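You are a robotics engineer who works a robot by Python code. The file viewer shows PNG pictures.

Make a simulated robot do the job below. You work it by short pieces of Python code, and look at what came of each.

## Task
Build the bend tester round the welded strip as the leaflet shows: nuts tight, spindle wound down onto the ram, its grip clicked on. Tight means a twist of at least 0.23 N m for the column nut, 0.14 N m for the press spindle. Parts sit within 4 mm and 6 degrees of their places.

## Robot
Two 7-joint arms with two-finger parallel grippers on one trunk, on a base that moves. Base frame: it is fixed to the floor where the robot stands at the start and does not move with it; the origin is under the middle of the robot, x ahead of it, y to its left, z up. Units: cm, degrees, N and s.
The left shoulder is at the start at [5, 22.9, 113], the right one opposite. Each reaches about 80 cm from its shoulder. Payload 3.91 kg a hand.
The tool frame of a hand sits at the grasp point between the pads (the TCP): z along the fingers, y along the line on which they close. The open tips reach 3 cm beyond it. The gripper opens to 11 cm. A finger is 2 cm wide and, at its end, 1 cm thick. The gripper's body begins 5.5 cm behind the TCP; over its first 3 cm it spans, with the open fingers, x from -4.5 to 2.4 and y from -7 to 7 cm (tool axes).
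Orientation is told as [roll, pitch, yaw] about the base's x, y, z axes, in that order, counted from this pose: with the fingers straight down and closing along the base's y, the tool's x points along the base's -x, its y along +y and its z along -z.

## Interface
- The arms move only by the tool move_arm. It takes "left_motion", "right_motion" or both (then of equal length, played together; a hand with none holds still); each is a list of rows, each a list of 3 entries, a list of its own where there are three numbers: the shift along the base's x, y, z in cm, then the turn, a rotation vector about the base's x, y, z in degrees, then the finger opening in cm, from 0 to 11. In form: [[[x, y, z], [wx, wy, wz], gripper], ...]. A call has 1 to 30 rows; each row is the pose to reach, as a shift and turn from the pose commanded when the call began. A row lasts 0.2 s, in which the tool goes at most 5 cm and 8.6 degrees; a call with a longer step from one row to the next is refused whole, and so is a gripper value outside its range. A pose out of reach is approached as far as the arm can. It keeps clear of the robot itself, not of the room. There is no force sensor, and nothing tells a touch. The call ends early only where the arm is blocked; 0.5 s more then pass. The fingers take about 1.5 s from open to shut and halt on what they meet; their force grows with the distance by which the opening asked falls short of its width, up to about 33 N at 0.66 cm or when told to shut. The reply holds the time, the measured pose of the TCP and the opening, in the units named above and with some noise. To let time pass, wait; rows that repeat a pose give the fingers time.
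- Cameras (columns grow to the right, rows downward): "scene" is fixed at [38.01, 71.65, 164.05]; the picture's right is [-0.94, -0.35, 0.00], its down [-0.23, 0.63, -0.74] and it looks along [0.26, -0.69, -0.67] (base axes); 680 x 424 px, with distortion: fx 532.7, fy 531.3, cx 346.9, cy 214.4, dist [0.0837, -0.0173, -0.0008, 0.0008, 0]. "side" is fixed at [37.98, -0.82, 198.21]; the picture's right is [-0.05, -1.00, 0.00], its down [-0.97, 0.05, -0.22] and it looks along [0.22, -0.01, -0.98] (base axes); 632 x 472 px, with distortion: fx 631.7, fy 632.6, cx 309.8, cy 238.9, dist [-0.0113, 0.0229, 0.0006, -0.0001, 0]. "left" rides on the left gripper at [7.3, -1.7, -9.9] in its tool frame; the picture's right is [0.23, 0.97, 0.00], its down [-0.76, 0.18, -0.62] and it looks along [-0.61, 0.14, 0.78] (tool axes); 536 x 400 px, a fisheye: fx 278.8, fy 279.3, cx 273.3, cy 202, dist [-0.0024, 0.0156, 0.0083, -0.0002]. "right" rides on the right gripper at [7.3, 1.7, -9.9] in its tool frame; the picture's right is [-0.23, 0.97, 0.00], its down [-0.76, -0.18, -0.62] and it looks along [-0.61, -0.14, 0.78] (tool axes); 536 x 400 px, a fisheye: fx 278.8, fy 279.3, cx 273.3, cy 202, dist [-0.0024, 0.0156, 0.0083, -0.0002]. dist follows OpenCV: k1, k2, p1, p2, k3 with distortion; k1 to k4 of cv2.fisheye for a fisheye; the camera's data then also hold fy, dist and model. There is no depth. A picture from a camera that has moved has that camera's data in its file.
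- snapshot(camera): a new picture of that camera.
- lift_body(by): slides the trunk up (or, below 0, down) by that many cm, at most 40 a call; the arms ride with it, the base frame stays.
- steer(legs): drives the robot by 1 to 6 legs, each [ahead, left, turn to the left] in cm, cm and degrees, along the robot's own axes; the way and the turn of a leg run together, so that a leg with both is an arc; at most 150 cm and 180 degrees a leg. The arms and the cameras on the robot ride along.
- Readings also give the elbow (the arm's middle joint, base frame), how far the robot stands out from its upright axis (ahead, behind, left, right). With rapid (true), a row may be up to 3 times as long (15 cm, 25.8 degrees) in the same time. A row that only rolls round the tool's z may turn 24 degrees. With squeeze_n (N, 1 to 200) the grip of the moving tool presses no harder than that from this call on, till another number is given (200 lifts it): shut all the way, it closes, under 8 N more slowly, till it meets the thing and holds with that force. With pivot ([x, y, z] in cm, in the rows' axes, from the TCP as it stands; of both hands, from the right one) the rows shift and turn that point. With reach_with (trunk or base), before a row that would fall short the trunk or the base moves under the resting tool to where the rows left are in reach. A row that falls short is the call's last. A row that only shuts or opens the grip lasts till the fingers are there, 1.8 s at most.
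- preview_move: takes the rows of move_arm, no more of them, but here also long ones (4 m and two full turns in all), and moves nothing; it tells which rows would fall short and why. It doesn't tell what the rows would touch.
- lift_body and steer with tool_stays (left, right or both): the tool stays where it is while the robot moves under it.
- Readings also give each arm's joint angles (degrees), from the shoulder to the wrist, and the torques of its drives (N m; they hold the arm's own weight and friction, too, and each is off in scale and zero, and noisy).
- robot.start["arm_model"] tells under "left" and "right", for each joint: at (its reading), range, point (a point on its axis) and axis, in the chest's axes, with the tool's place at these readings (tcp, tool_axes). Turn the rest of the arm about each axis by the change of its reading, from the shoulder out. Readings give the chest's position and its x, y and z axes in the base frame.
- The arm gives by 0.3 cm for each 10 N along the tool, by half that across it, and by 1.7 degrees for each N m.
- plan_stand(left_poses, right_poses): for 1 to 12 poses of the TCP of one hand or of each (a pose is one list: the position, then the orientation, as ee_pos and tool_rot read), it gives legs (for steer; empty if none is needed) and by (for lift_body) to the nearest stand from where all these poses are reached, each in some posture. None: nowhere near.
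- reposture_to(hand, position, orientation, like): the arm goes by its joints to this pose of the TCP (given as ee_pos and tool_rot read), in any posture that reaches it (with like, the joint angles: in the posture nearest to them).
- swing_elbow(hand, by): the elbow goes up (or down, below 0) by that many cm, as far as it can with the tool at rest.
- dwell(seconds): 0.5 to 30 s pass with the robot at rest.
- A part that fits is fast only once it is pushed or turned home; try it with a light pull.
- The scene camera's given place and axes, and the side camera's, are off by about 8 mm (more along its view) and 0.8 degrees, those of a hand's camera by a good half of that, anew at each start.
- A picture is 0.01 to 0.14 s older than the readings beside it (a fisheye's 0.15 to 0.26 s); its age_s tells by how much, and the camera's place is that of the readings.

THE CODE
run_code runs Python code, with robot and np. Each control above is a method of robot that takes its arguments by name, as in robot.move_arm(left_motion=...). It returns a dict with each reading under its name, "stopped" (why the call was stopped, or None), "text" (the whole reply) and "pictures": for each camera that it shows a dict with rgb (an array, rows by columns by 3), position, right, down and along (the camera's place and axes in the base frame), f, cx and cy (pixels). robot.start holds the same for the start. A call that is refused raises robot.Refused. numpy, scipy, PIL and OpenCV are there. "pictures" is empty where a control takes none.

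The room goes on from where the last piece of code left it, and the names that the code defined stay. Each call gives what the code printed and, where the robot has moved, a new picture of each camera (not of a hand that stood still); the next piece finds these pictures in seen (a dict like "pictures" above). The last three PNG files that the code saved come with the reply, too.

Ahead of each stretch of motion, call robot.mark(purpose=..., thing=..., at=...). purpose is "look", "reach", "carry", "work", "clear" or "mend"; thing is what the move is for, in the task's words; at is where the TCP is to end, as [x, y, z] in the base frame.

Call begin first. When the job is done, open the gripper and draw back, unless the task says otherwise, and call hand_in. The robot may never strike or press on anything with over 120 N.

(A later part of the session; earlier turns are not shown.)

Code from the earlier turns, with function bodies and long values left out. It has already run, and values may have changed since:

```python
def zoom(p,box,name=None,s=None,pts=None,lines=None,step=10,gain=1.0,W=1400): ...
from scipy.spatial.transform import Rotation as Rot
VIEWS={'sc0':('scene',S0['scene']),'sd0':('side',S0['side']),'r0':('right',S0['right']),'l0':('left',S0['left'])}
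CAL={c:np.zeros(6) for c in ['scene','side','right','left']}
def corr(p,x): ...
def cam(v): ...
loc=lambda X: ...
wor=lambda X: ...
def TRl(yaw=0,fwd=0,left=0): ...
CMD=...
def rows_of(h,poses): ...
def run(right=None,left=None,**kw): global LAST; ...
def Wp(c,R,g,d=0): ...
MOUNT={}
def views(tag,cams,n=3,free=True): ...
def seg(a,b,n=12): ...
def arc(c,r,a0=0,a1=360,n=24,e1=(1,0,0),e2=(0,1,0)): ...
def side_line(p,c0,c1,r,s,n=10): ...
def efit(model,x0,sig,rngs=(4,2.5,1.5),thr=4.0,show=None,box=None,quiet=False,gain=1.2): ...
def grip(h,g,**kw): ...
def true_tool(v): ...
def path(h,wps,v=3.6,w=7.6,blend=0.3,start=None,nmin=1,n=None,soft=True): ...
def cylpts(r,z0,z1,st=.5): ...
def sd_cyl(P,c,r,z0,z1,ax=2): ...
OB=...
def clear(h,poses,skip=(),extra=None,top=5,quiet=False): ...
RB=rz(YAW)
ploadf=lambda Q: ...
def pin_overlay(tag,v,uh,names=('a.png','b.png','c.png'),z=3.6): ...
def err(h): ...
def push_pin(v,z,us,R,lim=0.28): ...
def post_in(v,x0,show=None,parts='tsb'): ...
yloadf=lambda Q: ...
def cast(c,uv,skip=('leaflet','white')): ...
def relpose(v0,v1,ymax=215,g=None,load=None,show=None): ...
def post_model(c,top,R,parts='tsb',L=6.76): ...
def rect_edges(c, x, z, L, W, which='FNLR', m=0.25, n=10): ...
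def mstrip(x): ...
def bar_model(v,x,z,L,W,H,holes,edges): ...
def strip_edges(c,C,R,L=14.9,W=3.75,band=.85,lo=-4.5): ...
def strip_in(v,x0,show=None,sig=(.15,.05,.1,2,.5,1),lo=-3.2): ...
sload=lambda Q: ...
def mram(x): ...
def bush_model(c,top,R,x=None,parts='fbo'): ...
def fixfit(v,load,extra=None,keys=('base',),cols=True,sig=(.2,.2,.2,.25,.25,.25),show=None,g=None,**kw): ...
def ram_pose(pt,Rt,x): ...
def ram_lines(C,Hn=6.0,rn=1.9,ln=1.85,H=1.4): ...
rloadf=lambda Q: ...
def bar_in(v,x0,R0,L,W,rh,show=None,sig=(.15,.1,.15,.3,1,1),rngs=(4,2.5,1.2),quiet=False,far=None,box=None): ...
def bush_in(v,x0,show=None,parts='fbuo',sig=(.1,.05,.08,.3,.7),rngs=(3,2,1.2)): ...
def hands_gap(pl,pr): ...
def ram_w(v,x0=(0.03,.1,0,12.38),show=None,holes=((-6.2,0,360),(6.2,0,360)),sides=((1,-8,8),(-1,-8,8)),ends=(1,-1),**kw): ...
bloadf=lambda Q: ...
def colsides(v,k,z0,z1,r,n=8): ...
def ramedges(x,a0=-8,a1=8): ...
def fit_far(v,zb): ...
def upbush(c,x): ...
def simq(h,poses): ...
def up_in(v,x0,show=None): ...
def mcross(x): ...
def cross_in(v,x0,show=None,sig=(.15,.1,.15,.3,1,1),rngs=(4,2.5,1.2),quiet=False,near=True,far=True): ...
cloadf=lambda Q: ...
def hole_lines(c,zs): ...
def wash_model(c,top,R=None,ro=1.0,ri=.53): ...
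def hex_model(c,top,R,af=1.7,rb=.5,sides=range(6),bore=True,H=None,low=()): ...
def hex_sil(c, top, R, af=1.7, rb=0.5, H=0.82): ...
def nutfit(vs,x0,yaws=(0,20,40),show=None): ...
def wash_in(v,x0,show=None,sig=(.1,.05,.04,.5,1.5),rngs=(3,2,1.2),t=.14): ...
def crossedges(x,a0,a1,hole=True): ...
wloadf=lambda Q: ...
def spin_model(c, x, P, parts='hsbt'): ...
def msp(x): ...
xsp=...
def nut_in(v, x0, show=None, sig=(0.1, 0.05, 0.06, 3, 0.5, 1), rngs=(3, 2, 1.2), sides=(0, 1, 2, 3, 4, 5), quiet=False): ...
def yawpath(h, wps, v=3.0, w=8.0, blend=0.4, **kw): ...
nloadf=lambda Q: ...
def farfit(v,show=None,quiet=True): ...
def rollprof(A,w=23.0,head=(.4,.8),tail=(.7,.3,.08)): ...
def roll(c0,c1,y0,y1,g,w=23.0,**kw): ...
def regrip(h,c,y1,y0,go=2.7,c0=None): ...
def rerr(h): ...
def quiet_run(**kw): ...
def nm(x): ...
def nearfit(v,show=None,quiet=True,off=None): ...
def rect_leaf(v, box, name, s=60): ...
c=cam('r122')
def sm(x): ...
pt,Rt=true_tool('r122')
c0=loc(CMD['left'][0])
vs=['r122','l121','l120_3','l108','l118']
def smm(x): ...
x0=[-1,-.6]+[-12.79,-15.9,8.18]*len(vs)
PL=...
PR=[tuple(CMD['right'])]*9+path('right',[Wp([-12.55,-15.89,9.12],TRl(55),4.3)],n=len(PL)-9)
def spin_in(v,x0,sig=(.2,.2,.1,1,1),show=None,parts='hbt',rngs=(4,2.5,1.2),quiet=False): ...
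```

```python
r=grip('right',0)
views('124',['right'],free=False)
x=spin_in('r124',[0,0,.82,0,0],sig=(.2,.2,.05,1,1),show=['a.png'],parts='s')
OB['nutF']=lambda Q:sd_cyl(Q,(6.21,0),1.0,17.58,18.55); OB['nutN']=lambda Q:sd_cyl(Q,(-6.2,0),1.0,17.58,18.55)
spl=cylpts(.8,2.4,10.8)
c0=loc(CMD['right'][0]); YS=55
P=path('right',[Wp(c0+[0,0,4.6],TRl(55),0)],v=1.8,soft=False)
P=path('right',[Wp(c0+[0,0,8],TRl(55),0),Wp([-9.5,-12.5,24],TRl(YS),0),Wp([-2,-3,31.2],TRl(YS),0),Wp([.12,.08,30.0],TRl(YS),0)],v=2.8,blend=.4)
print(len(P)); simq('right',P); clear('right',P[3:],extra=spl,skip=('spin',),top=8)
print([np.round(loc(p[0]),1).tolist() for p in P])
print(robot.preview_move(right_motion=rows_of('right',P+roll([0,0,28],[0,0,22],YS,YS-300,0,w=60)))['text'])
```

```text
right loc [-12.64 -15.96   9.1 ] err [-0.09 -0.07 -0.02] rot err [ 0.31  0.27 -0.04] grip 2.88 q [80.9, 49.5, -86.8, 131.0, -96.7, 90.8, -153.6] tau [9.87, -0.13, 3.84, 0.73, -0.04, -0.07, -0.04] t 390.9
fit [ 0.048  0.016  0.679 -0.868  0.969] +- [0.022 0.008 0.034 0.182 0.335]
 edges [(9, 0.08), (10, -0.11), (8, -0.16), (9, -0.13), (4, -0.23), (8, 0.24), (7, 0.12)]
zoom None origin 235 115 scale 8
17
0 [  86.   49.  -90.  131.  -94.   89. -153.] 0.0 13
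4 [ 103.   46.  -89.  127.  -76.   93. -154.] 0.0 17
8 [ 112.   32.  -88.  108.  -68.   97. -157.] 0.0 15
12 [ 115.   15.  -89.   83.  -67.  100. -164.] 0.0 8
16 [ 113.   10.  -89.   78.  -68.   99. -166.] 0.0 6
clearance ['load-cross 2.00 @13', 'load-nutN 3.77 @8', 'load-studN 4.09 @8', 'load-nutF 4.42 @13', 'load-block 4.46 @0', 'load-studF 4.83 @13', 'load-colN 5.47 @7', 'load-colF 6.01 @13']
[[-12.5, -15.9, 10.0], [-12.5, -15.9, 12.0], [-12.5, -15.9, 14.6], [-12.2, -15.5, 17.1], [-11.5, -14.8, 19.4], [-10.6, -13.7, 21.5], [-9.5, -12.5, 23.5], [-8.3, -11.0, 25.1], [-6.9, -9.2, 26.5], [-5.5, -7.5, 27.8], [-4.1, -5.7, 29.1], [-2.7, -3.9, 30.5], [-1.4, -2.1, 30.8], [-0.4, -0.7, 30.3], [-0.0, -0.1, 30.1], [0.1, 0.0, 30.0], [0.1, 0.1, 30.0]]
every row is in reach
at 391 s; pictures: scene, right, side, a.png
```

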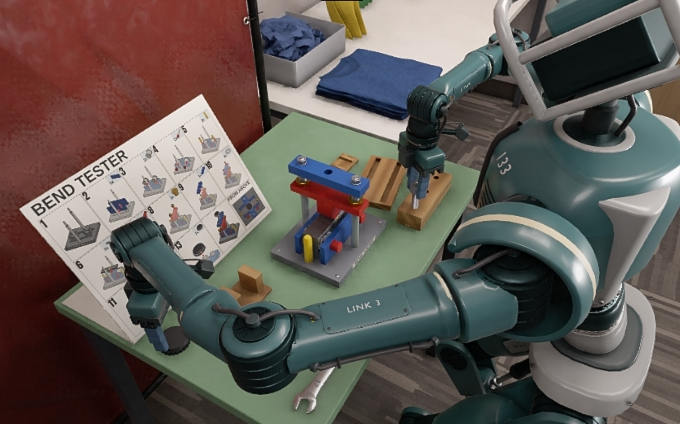

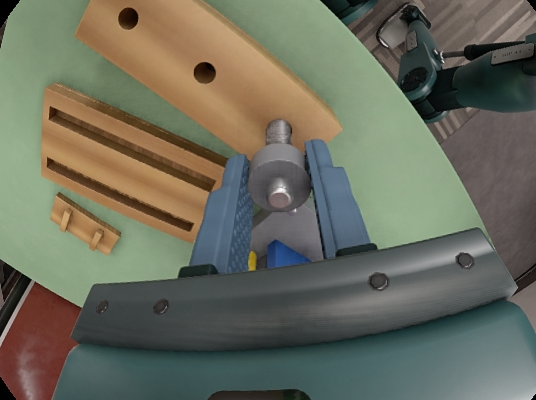

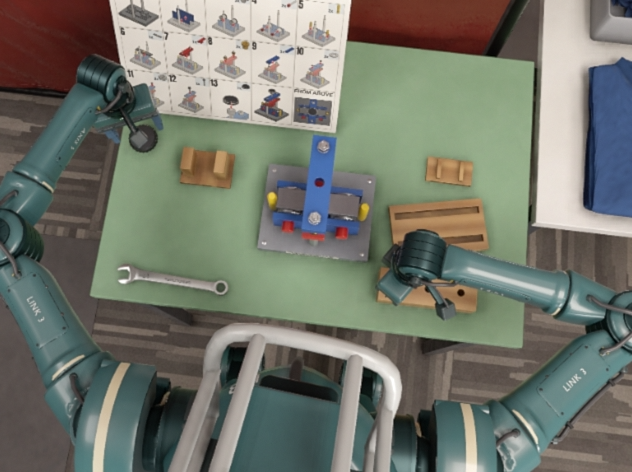

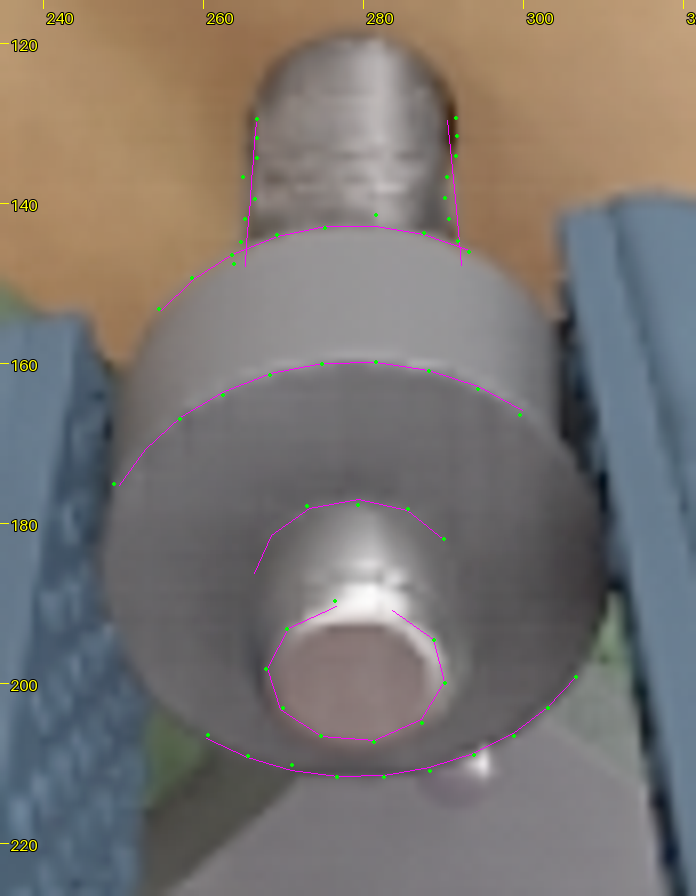

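```python
YS=48
P=path('right',[Wp(c0+[0,0,8],TRl(55),0),Wp([-9.5,-12.5,24],TRl(53),0),Wp([-2,-3,30.8],TRl(49),0),Wp([.12,.08,29.4],TRl(YS),0)],v=2.8,blend=.4)
clear('right',P[3:],extra=spl,skip=('spin',),top=3)
robot.mark(purpose='carry',thing='press spindle',at=[float(a) for a in wor([0,0,24])])
r=run(right=P)
views('125',['right','scene','side'])
zoom(VIEWS['r125'][1],(220,80,340,220),'a.png',step=20)
zoom(VIEWS['sc125'][1],(290,90,370,190),'b.png',step=20)
```

```text
clearance ['load-cross 1.40 @13', 'load-nutN 3.63 @8', 'load-studN 4.00 @8']
right loc [ 0.15  0.13 29.32] err [ 0.03  0.05 -0.08] rot err [ 0.22 -0.06 -0.04] grip 2.88 q [106.4, 10.4, -80.6, 78.5, -76.1, 104.7, -156.5] tau [14.52, 0.42, 4.79, -0.82, 0.05, -0.06, -0.08] t 394.5
zoom a.png origin 220 80 scale 8
zoom b.png origin 290 90 scale 11
at 395 s; pictures: scene, right, side, a.png, b.png
```

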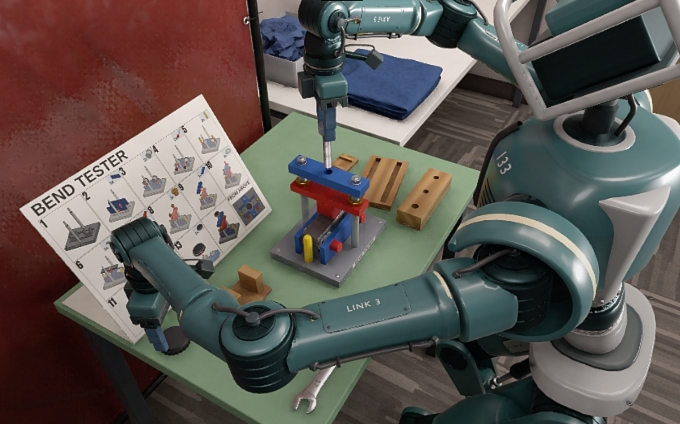

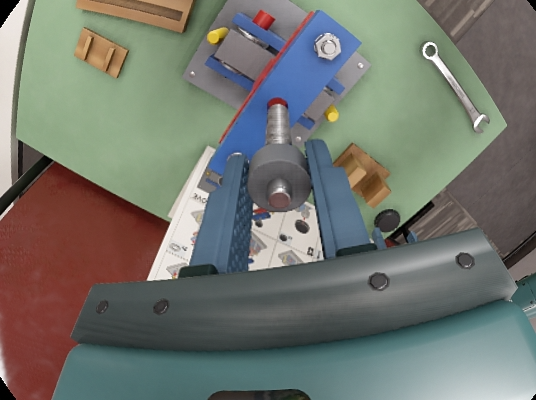

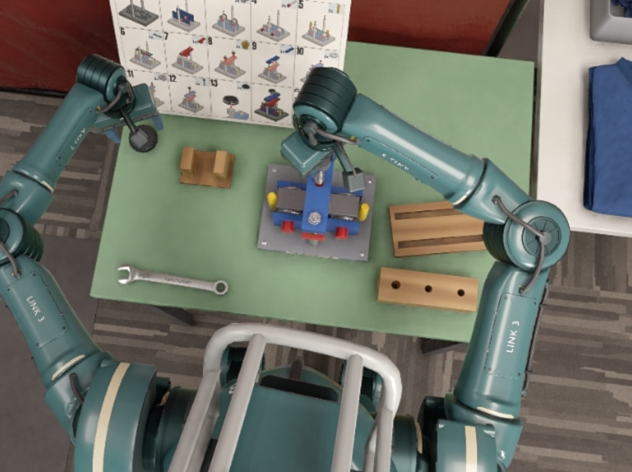

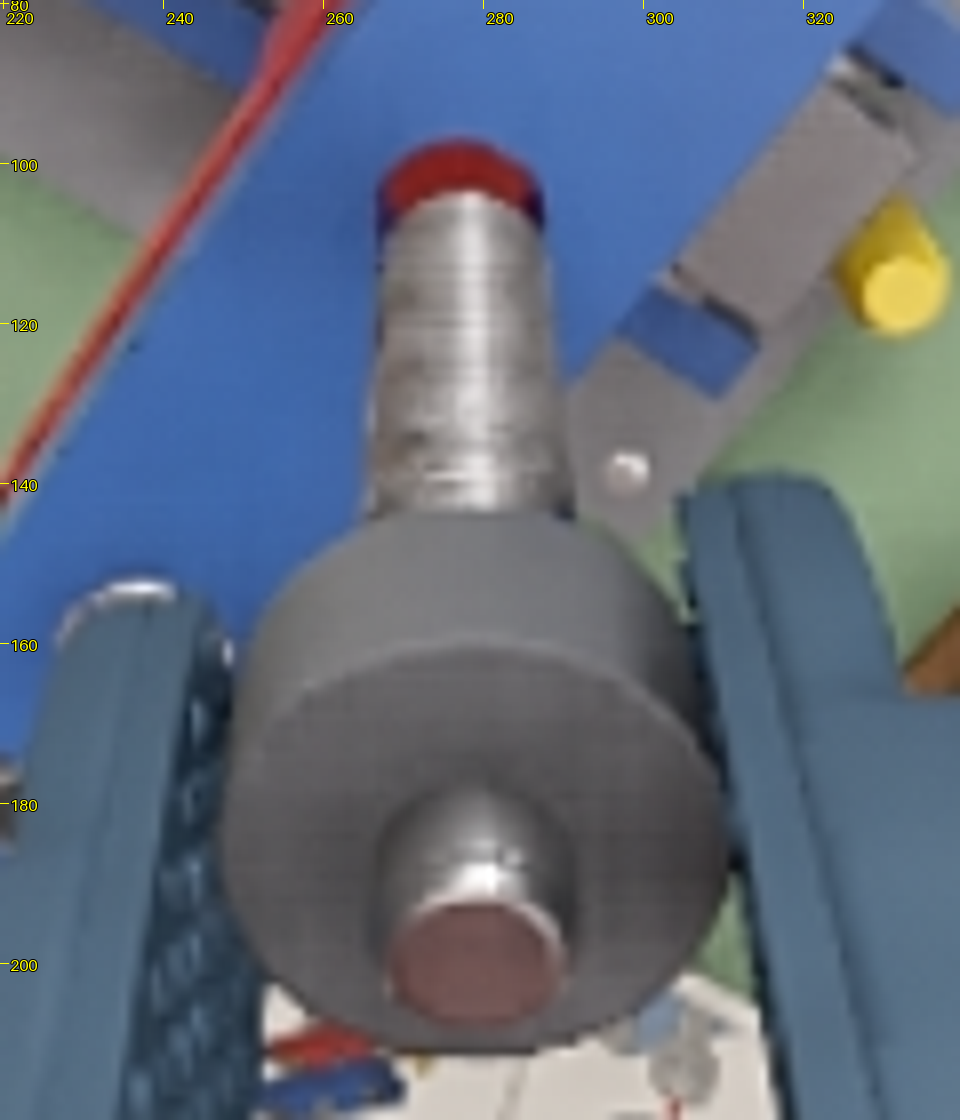

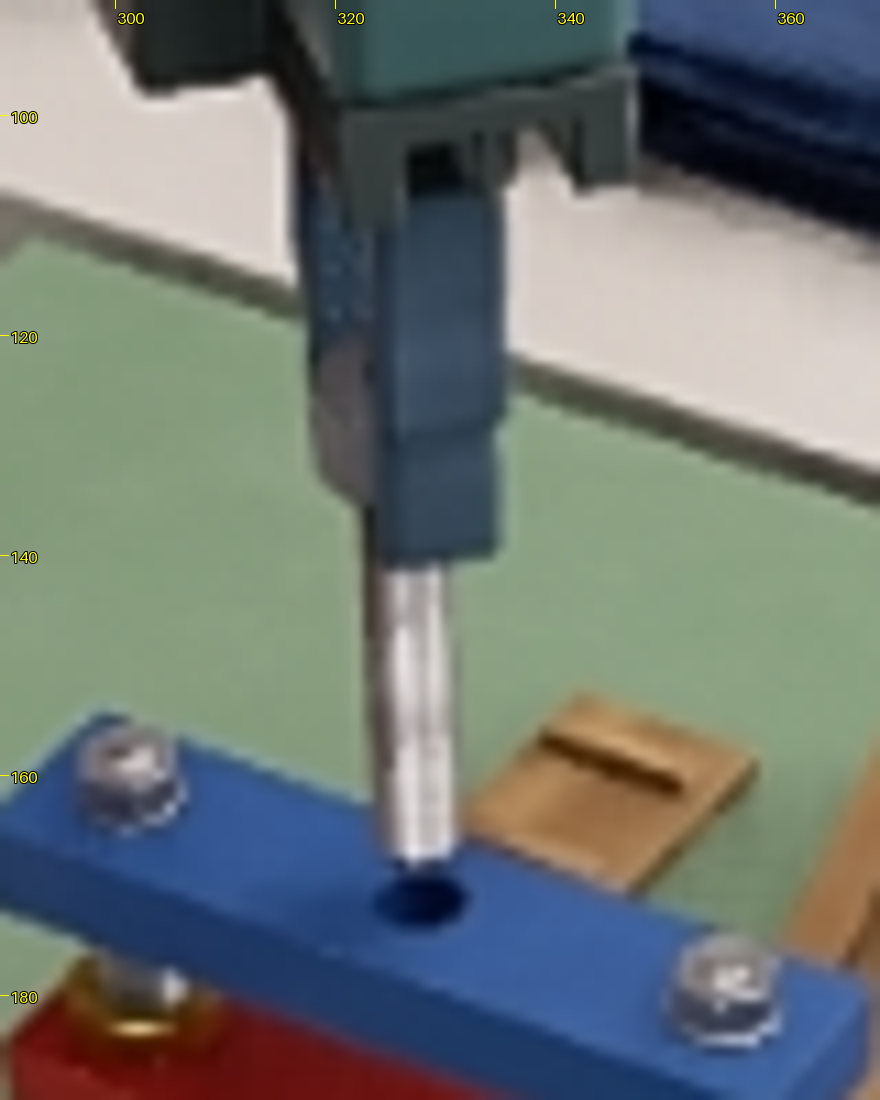

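```python
sploadf=lambda Q:np.minimum(sd_cyl(Q,(0,0),1.55,0,2.5),sd_cyl(Q,(0,0),.85,2.4,10.5))
def spfix(v,show=None,quiet=True,hole=True):
    ex=[seg([-7.5,2,17.58],[-.5,2,17.58],10),seg([-7.5,-2,17.58],[3,-2,17.58],12),seg([-8,-1.7,17.58],[-8,1.7,17.58],6)]
    if hole: ex+=[arc([0,0,17.58],.85,175,305,10)]
    return fixfit(v,sploadf,cols=False,extra=ex,rngs=(5,3,1.5),show=show,quiet=quiet)
pt,Rt=spfix('r125',show=['a.png'],quiet=False)
cR=cam('r125'); cS=cam('sc125'); cD=cam('sd125')
def shifted(c,d):
    q=dict(c); q['cx']=c['cx']+d[0]; q['cy']=c['cy']+d[1]; return q
def spm(x):
    R=RB@Rot.from_rotvec(np.radians([x[3],x[4],0])).as_matrix(); top=wor(x[:3]); e1,e2,ax=R.T; L=x[5]; rs=x[6]; rh=x[7]
    w=cR['position']-top; d=np.degrees(np.arctan2(w@e2,w@e1)); tip=top-L*ax
    M=[(cR,)+arc(top,rh,d-50,d+50,10,e1,e2),(cR,)+arc(top,rh,d+130,d+230,10,e1,e2),(cR,)+arc(top-1.56*ax,rh,d-40,d+40,8,e1,e2),(cR,)+arc(tip,rs-.03,d-55,d+55,8,e1,e2)]
    M+=[(cR,)+side_line(cR,top-4.8*ax,tip+.4*ax,rs,s,10) for s in(-1,1)]
    S=shifted(cS,x[8:10]); w=S['position']-top; d=np.degrees(np.arctan2(w@e2,w@e1))
    M+=[(S,)+side_line(S,top-3.5*ax,tip+.3*ax,rs,s,10) for s in(-1,1)]+[(S,)+arc(tip,rs-.03,d-50,d+50,5,e1,e2)]
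    M+=[(S,)+arc(wor([0,0,17.58]),.85,d-110,d+110,12,RB[:,0],RB[:,1])]
    for a,b in(([-7,2,17.58],[7,2,17.58]),([-7,2,15.6],[-3,2,15.6]),([2,-2,17.58],[5,-2,17.58]),([-8,-1.6,17.58],[-8,1.6,17.58]),([8,-.2,17.58],[8,1.8,17.58])):
        X,T=seg(a,b,6); M.append((S,wor(X),T@RB.T))
    return M
top0=loc(pt+Rt@[-.05,0,.85])
xq=efit(spm,list(top0)+[0,0,9.5,.78,1.49,0,0],[.15,.15,.1,1.5,1.5,.6,.03,.02,1.5,1.5],rngs=(4,2,1.2),show=['b.png','c.png'])
R=Rot.from_rotvec(np.radians([xq[3],xq[4],0])).as_matrix(); print('tip',xq[:3]-xq[5]*R[:,2],'top in tool',(wor(xq[:3])-pt)@Rt)
```

```text
fit [-0.039 -0.092 -0.178  0.05  -0.076 -0.062] +- [0.029 0.032 0.036 0.057 0.057 0.069]
 edges [(15, -0.03), (19, -0.02), (6, 0.07), (14, 0.02), (10, -0.0), (7, 0.18), (0, None), (10, -0.05)]
zoom None origin 167 0 scale 5
r125 tool loc [-0.03 -0.05 29.39] vs cmd [-0.15 -0.13 -0.01] rot [ 0.09 -0.08 -0.1 ]
fit [ 0.047  0.008 28.516 -0.221  0.739  9.416  0.788  1.506 -0.636 -0.296] +- [0.041 0.032 0.066 0.233 0.304 0.09  0.008 0.014 0.123 0.085]
 edges [(10, 0.72), (10, 0.05), (7, -0.57), (8, 0.03), (10, 0.13), (10, -0.11), (10, -0.73), (9, 0.14), (5, -0.15), (12, 0.07), (6, 0.05), (6, -0.09), (6, 0.16), (0, None), (6, -0.13)]
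zoom None origin 238 89 scale 6
zoom None origin 273 125 scale 10
tip [-0.07 -0.03 19.1 ] top in tool [-0.1  -0.02  0.88]
at 395 s; pictures: a.png, b.png, c.png
```

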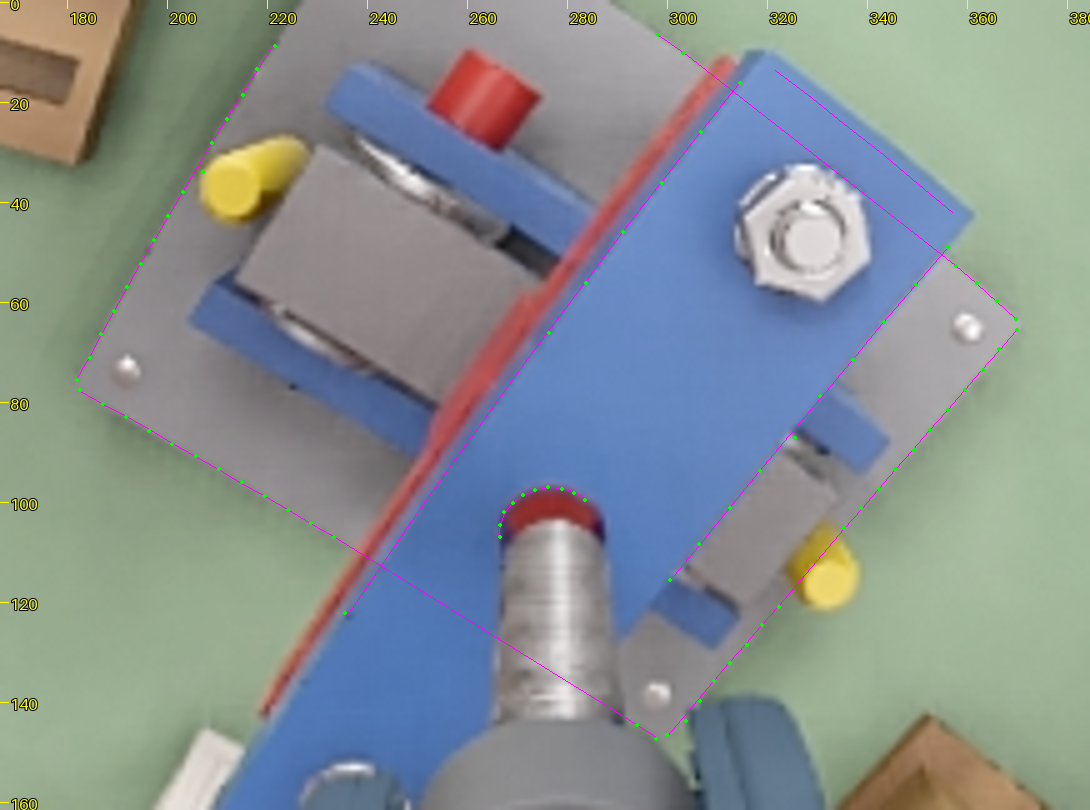

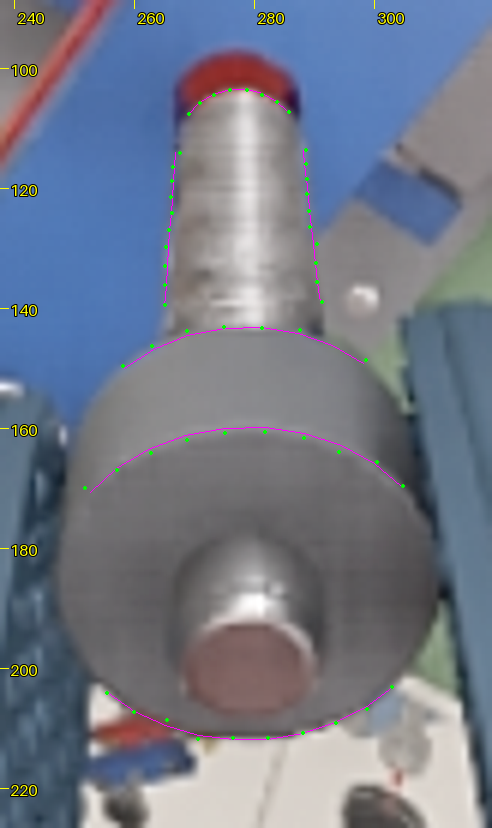

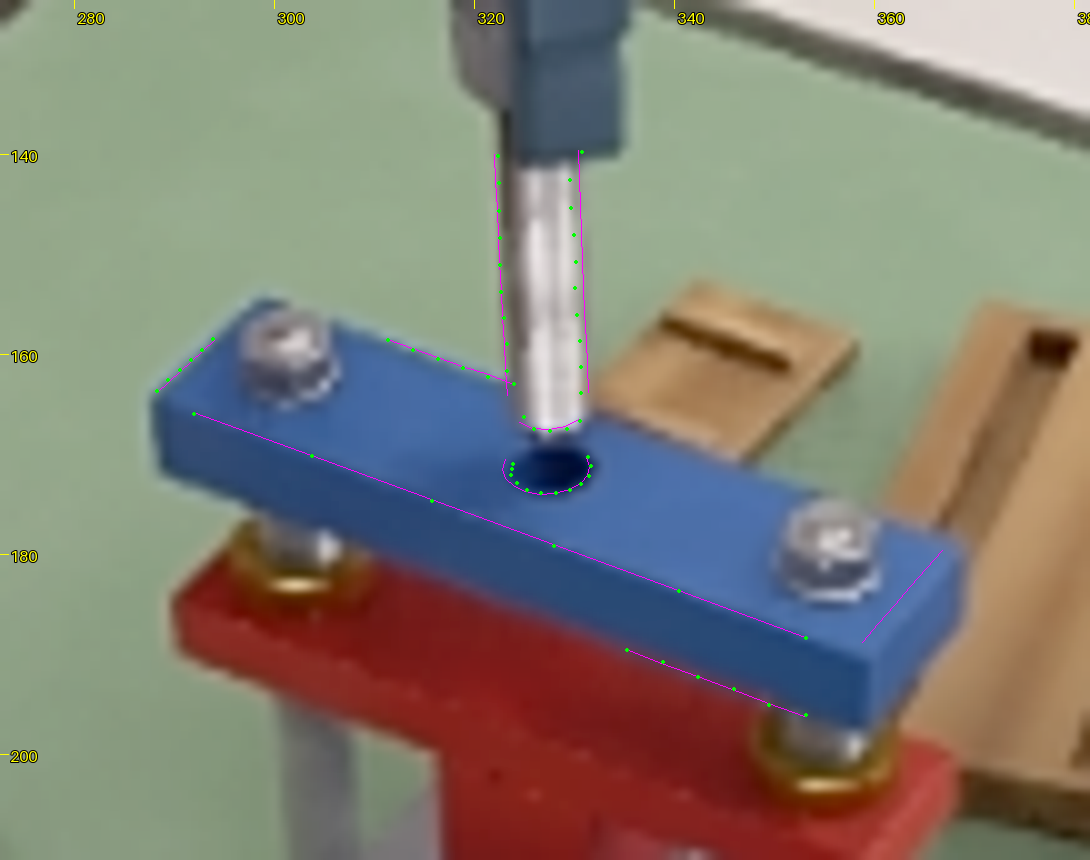

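```python
su,sv=.17,.11
P=path('right',[Wp([su,sv,28.2],TRl(YS),0),Wp([su,sv,27.3],TRl(YS),0)],v=.5)
print(len(P)); r=run(right=P); print(err('right'))
views('126',['right'],free=False); relpose('r125','r126',load=sploadf)
zoom(VIEWS['r126'][1],(220,80,340,220),'a.png',step=20)
```

```text
9
right loc [ 0.17  0.02 27.26] err [ 0.   -0.09 -0.04] rot err [ 0.22 -0.06 -0.04] grip 2.88 q [104.3, 11.1, -81.7, 80.7, -77.6, 102.8, -155.8] tau [14.52, 0.93, 4.91, -0.85, 0.08, -0.11, -0.1] t 396.4
[ 0.   -0.09 -0.04]
rel r125 -> r126 [ 0.035  0.079 -2.102  0.    -0.041 -0.008] n 2260 rms 2.6988157060784275
zoom a.png origin 220 80 scale 8
at 396 s; pictures: scene, right, side, a.png
```

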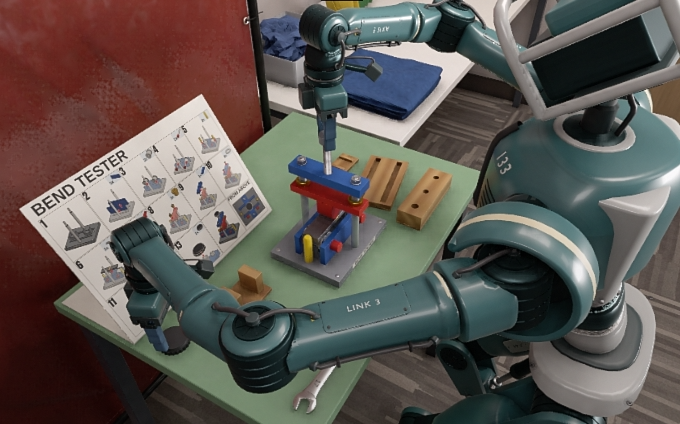

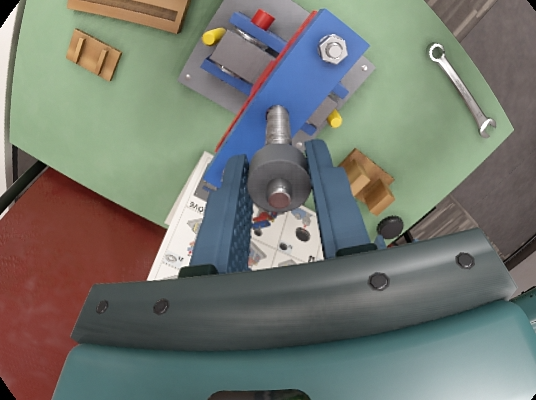

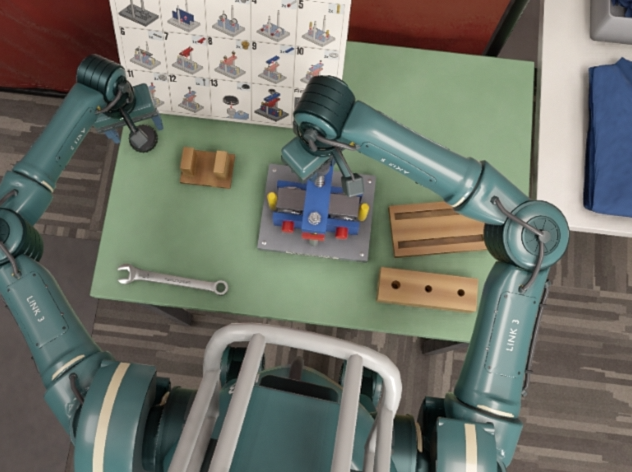

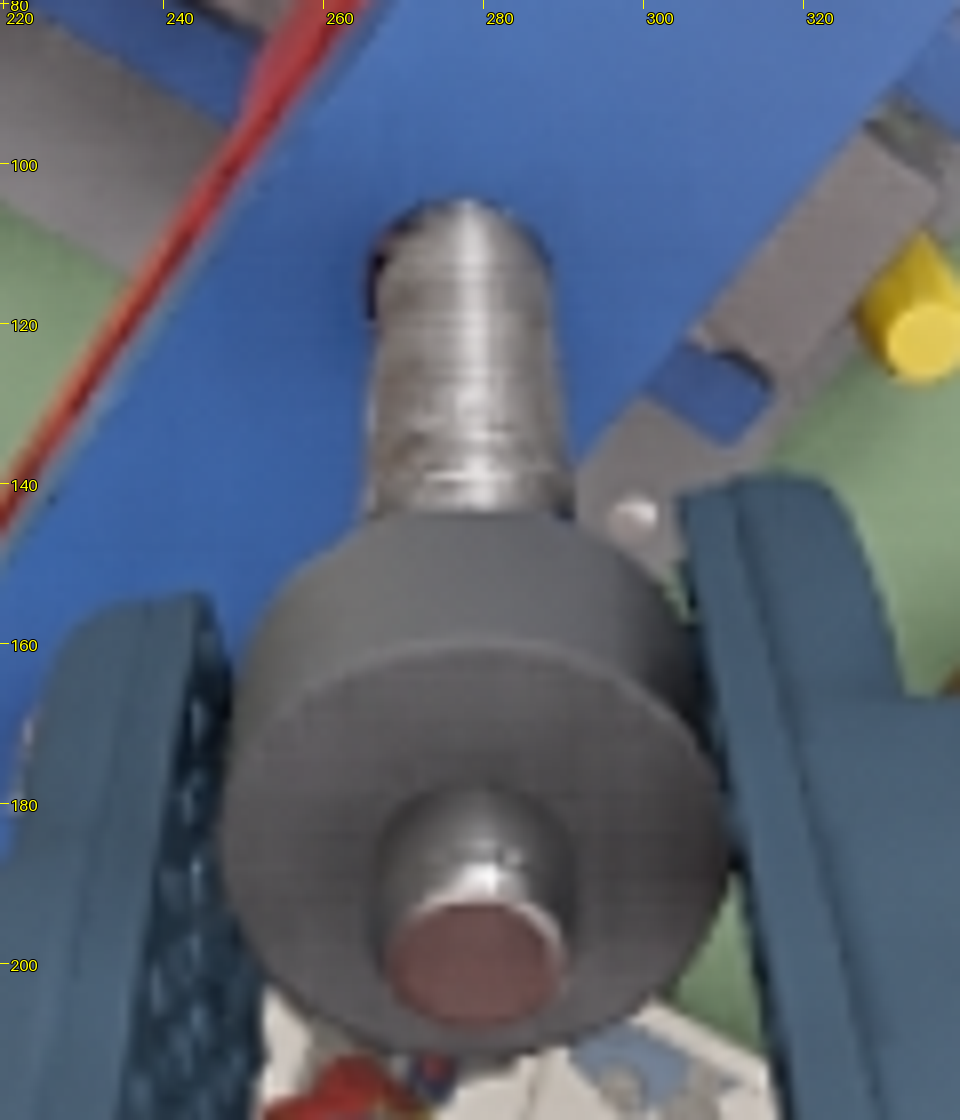

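```python
su,sv=.19,.06; zc=27.3
while zc>22.9:
    st=.75 if zc>24.2 else .55
    r=quiet_run(right=[Wp([su,sv,zc-st*t],TRl(YS),0) for t in(.35,.75,1)]); zc-=st
    e=err('right'); print(round(zc,2),e,r['right_joint torques'],r['right_grip_width'])
    if r['stopped'] or e[2]>.1: break
views('127',['right','scene'],free=False); relpose('r126','r127',load=sploadf)
zoom(VIEWS['r127'][1],(220,80,340,220),'a.png',step=20)
zoom(VIEWS['sc127'][1],(290,110,370,210),'b.png',step=20)
```

```text
26.55 [ 0.05 -0.05  0.02] [14.79, 0.87, 5.06, -0.87, 0.02, -0.03, -0.08] 2.88
25.8 [-0.07 -0.06 -0.11] [14.69, 0.75, 4.84, -0.64, 0.02, -0.07, -0.03] 2.88
25.05 [ 0.05 -0.12 -0.12] [15.08, 0.8, 4.89, -0.79, -0.03, -0.05, -0.07] 2.88
24.3 [-0.04 -0.08 -0.09] [14.89, 0.86, 4.9, -0.42, -0.12, -0.12, -0.03] 2.88
23.55 [-0.19 -0.11  0.22] [11.46, 0.99, 2.92, -0.92, -0.92, -0.28, -0.05] 2.88
rel r126 -> r127 [ 0.007  0.336 -1.129 -0.929 -0.455 -0.438] n 2426 rms 14.45378954276314
zoom a.png origin 220 80 scale 8
zoom b.png origin 290 110 scale 11
at 401 s; pictures: scene, right, side, a.png, b.png
```

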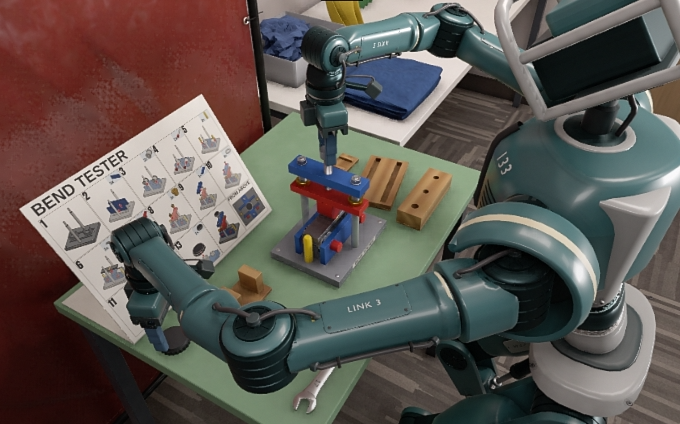

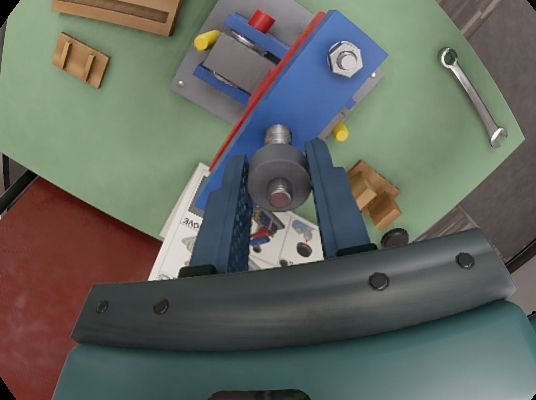

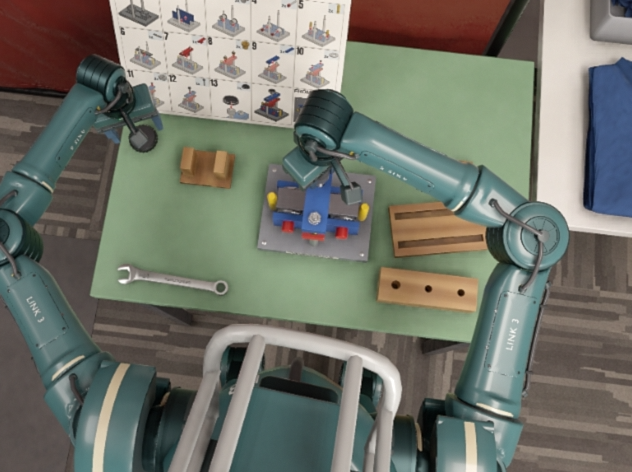

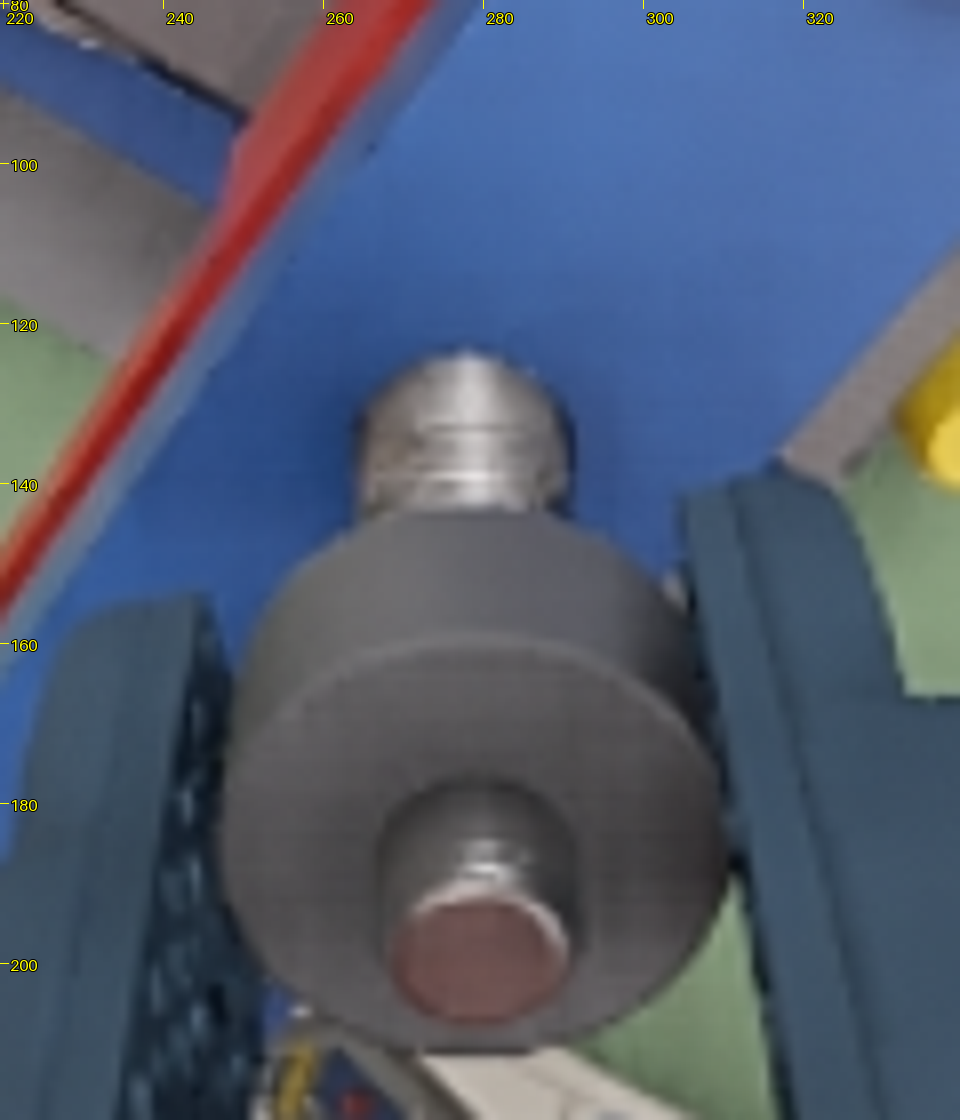

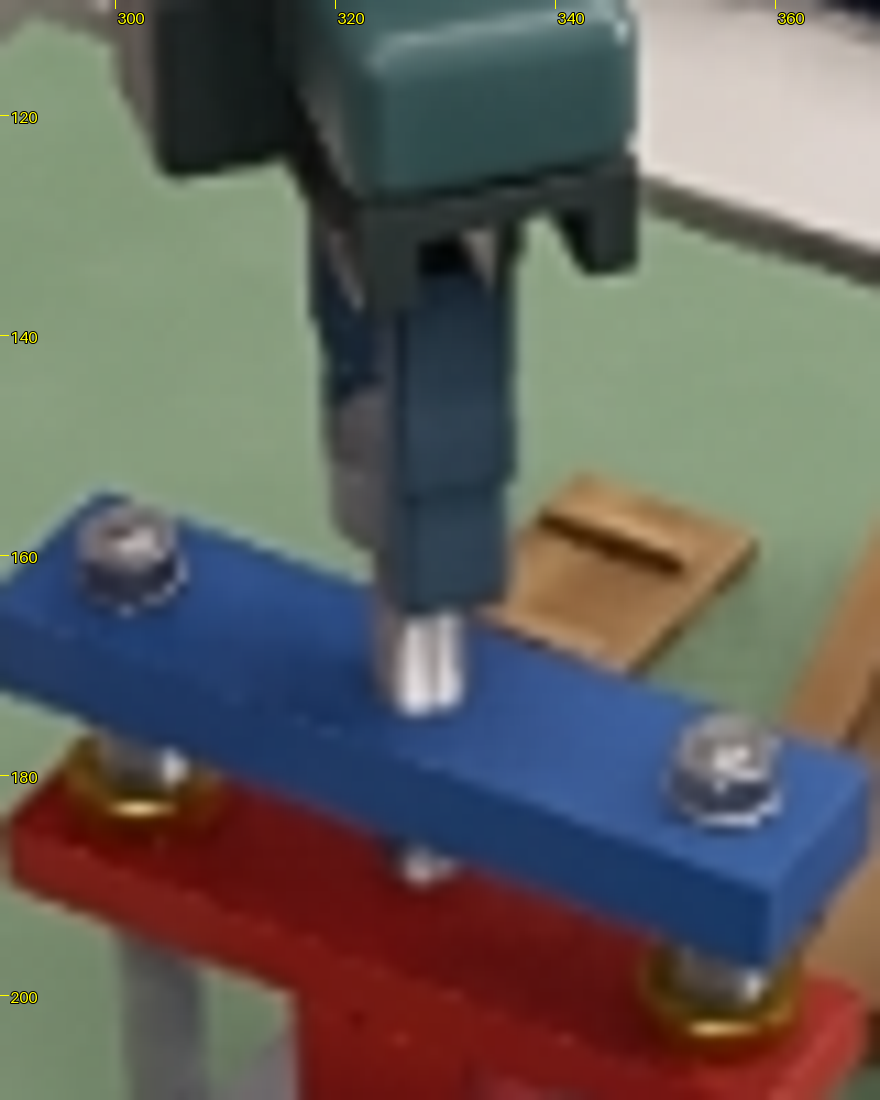

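```python
pt,Rt=spfix('r127',hole=False)
bR=np.array([.13,.10,0])
def sroll(z0,z1,y0,y1,g,off=np.zeros(3),w=23.5,blendfrom=None,**kw):
    s=rollprof(y1-y0,w,**kw); out=[]
    for i,t in enumerate(s):
        R=TRl(y0+t*(y1-y0)); c=bR+[0,0,z0+t*(z1-z0)]-R@off
        if blendfrom is not None and i<3: c=c+(np.array(blendfrom)-(bR+[0,0,z0]-TRl(y0)@off))*(1-(i+1)/4)
        out.append(Wp(c,R,g))
    return out
P=sroll(23.62,23.45,YS,-268,0,np.array([-.1,-.02,0]),w=20,blendfrom=loc(CMD['right'][0]))
simq('right',P); clear('right',P,skip=('spin',),top=3)
robot.mark(purpose='work',thing='press spindle',at=[float(a) for a in P[-1][0]])
r=run(right=P); print(err('right'),r["right joints allow a turn about the tool's z of"])
views('128',['right','scene'],free=False)
zoom(VIEWS['r128'][1],(220,80,340,220),'a.png',step=20)
zoom(VIEWS['sc128'][1],(290,110,370,210),'b.png',step=20)
```

```text
r127 tool loc [ 0.25 -0.03 23.84] vs cmd [ 0.06 -0.09  0.29] rot [0.1  0.54 0.1 ]
0 [ 105.   12.  -89.   84.  -76.   96. -148.] 0.0 19
4 [ 113.   12. -100.   84.  -67.   88.  -77.] 0.0 27
8 [ 116.   11. -104.   83.  -63.   85.   -1.] 0.0 30
12 [ 117.   11. -105.   84.  -62.   84.   77.] 0.0 31
16 [ 120.   10. -110.   84.  -59.   81.  147.] 0.0 25
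18 [ 122.    9. -112.   84.  -57.   79.  153.] 0.0 19
clearance ['finger-cross 2.97 @18', 'finger-nutF 4.20 @14', 'finger-studF 4.47 @14']
right loc [-0.04 -0.04 23.68] err [-0.16 -0.04  0.23] rot err [ 0.2   0.11 -0.04] grip 2.88 q [123.8, 8.7, -114.3, 83.7, -53.8, 78.2, 152.0] tau [12.3, 1.41, 1.66, -2.19, -0.3, 0.03, 0.01] t 405.0
[-0.16 -0.04  0.23] [40.0, -330.0]
zoom a.png origin 220 80 scale 8
zoom b.png origin 290 110 scale 11
at 405 s; pictures: scene, right, side, a.png, b.png
```

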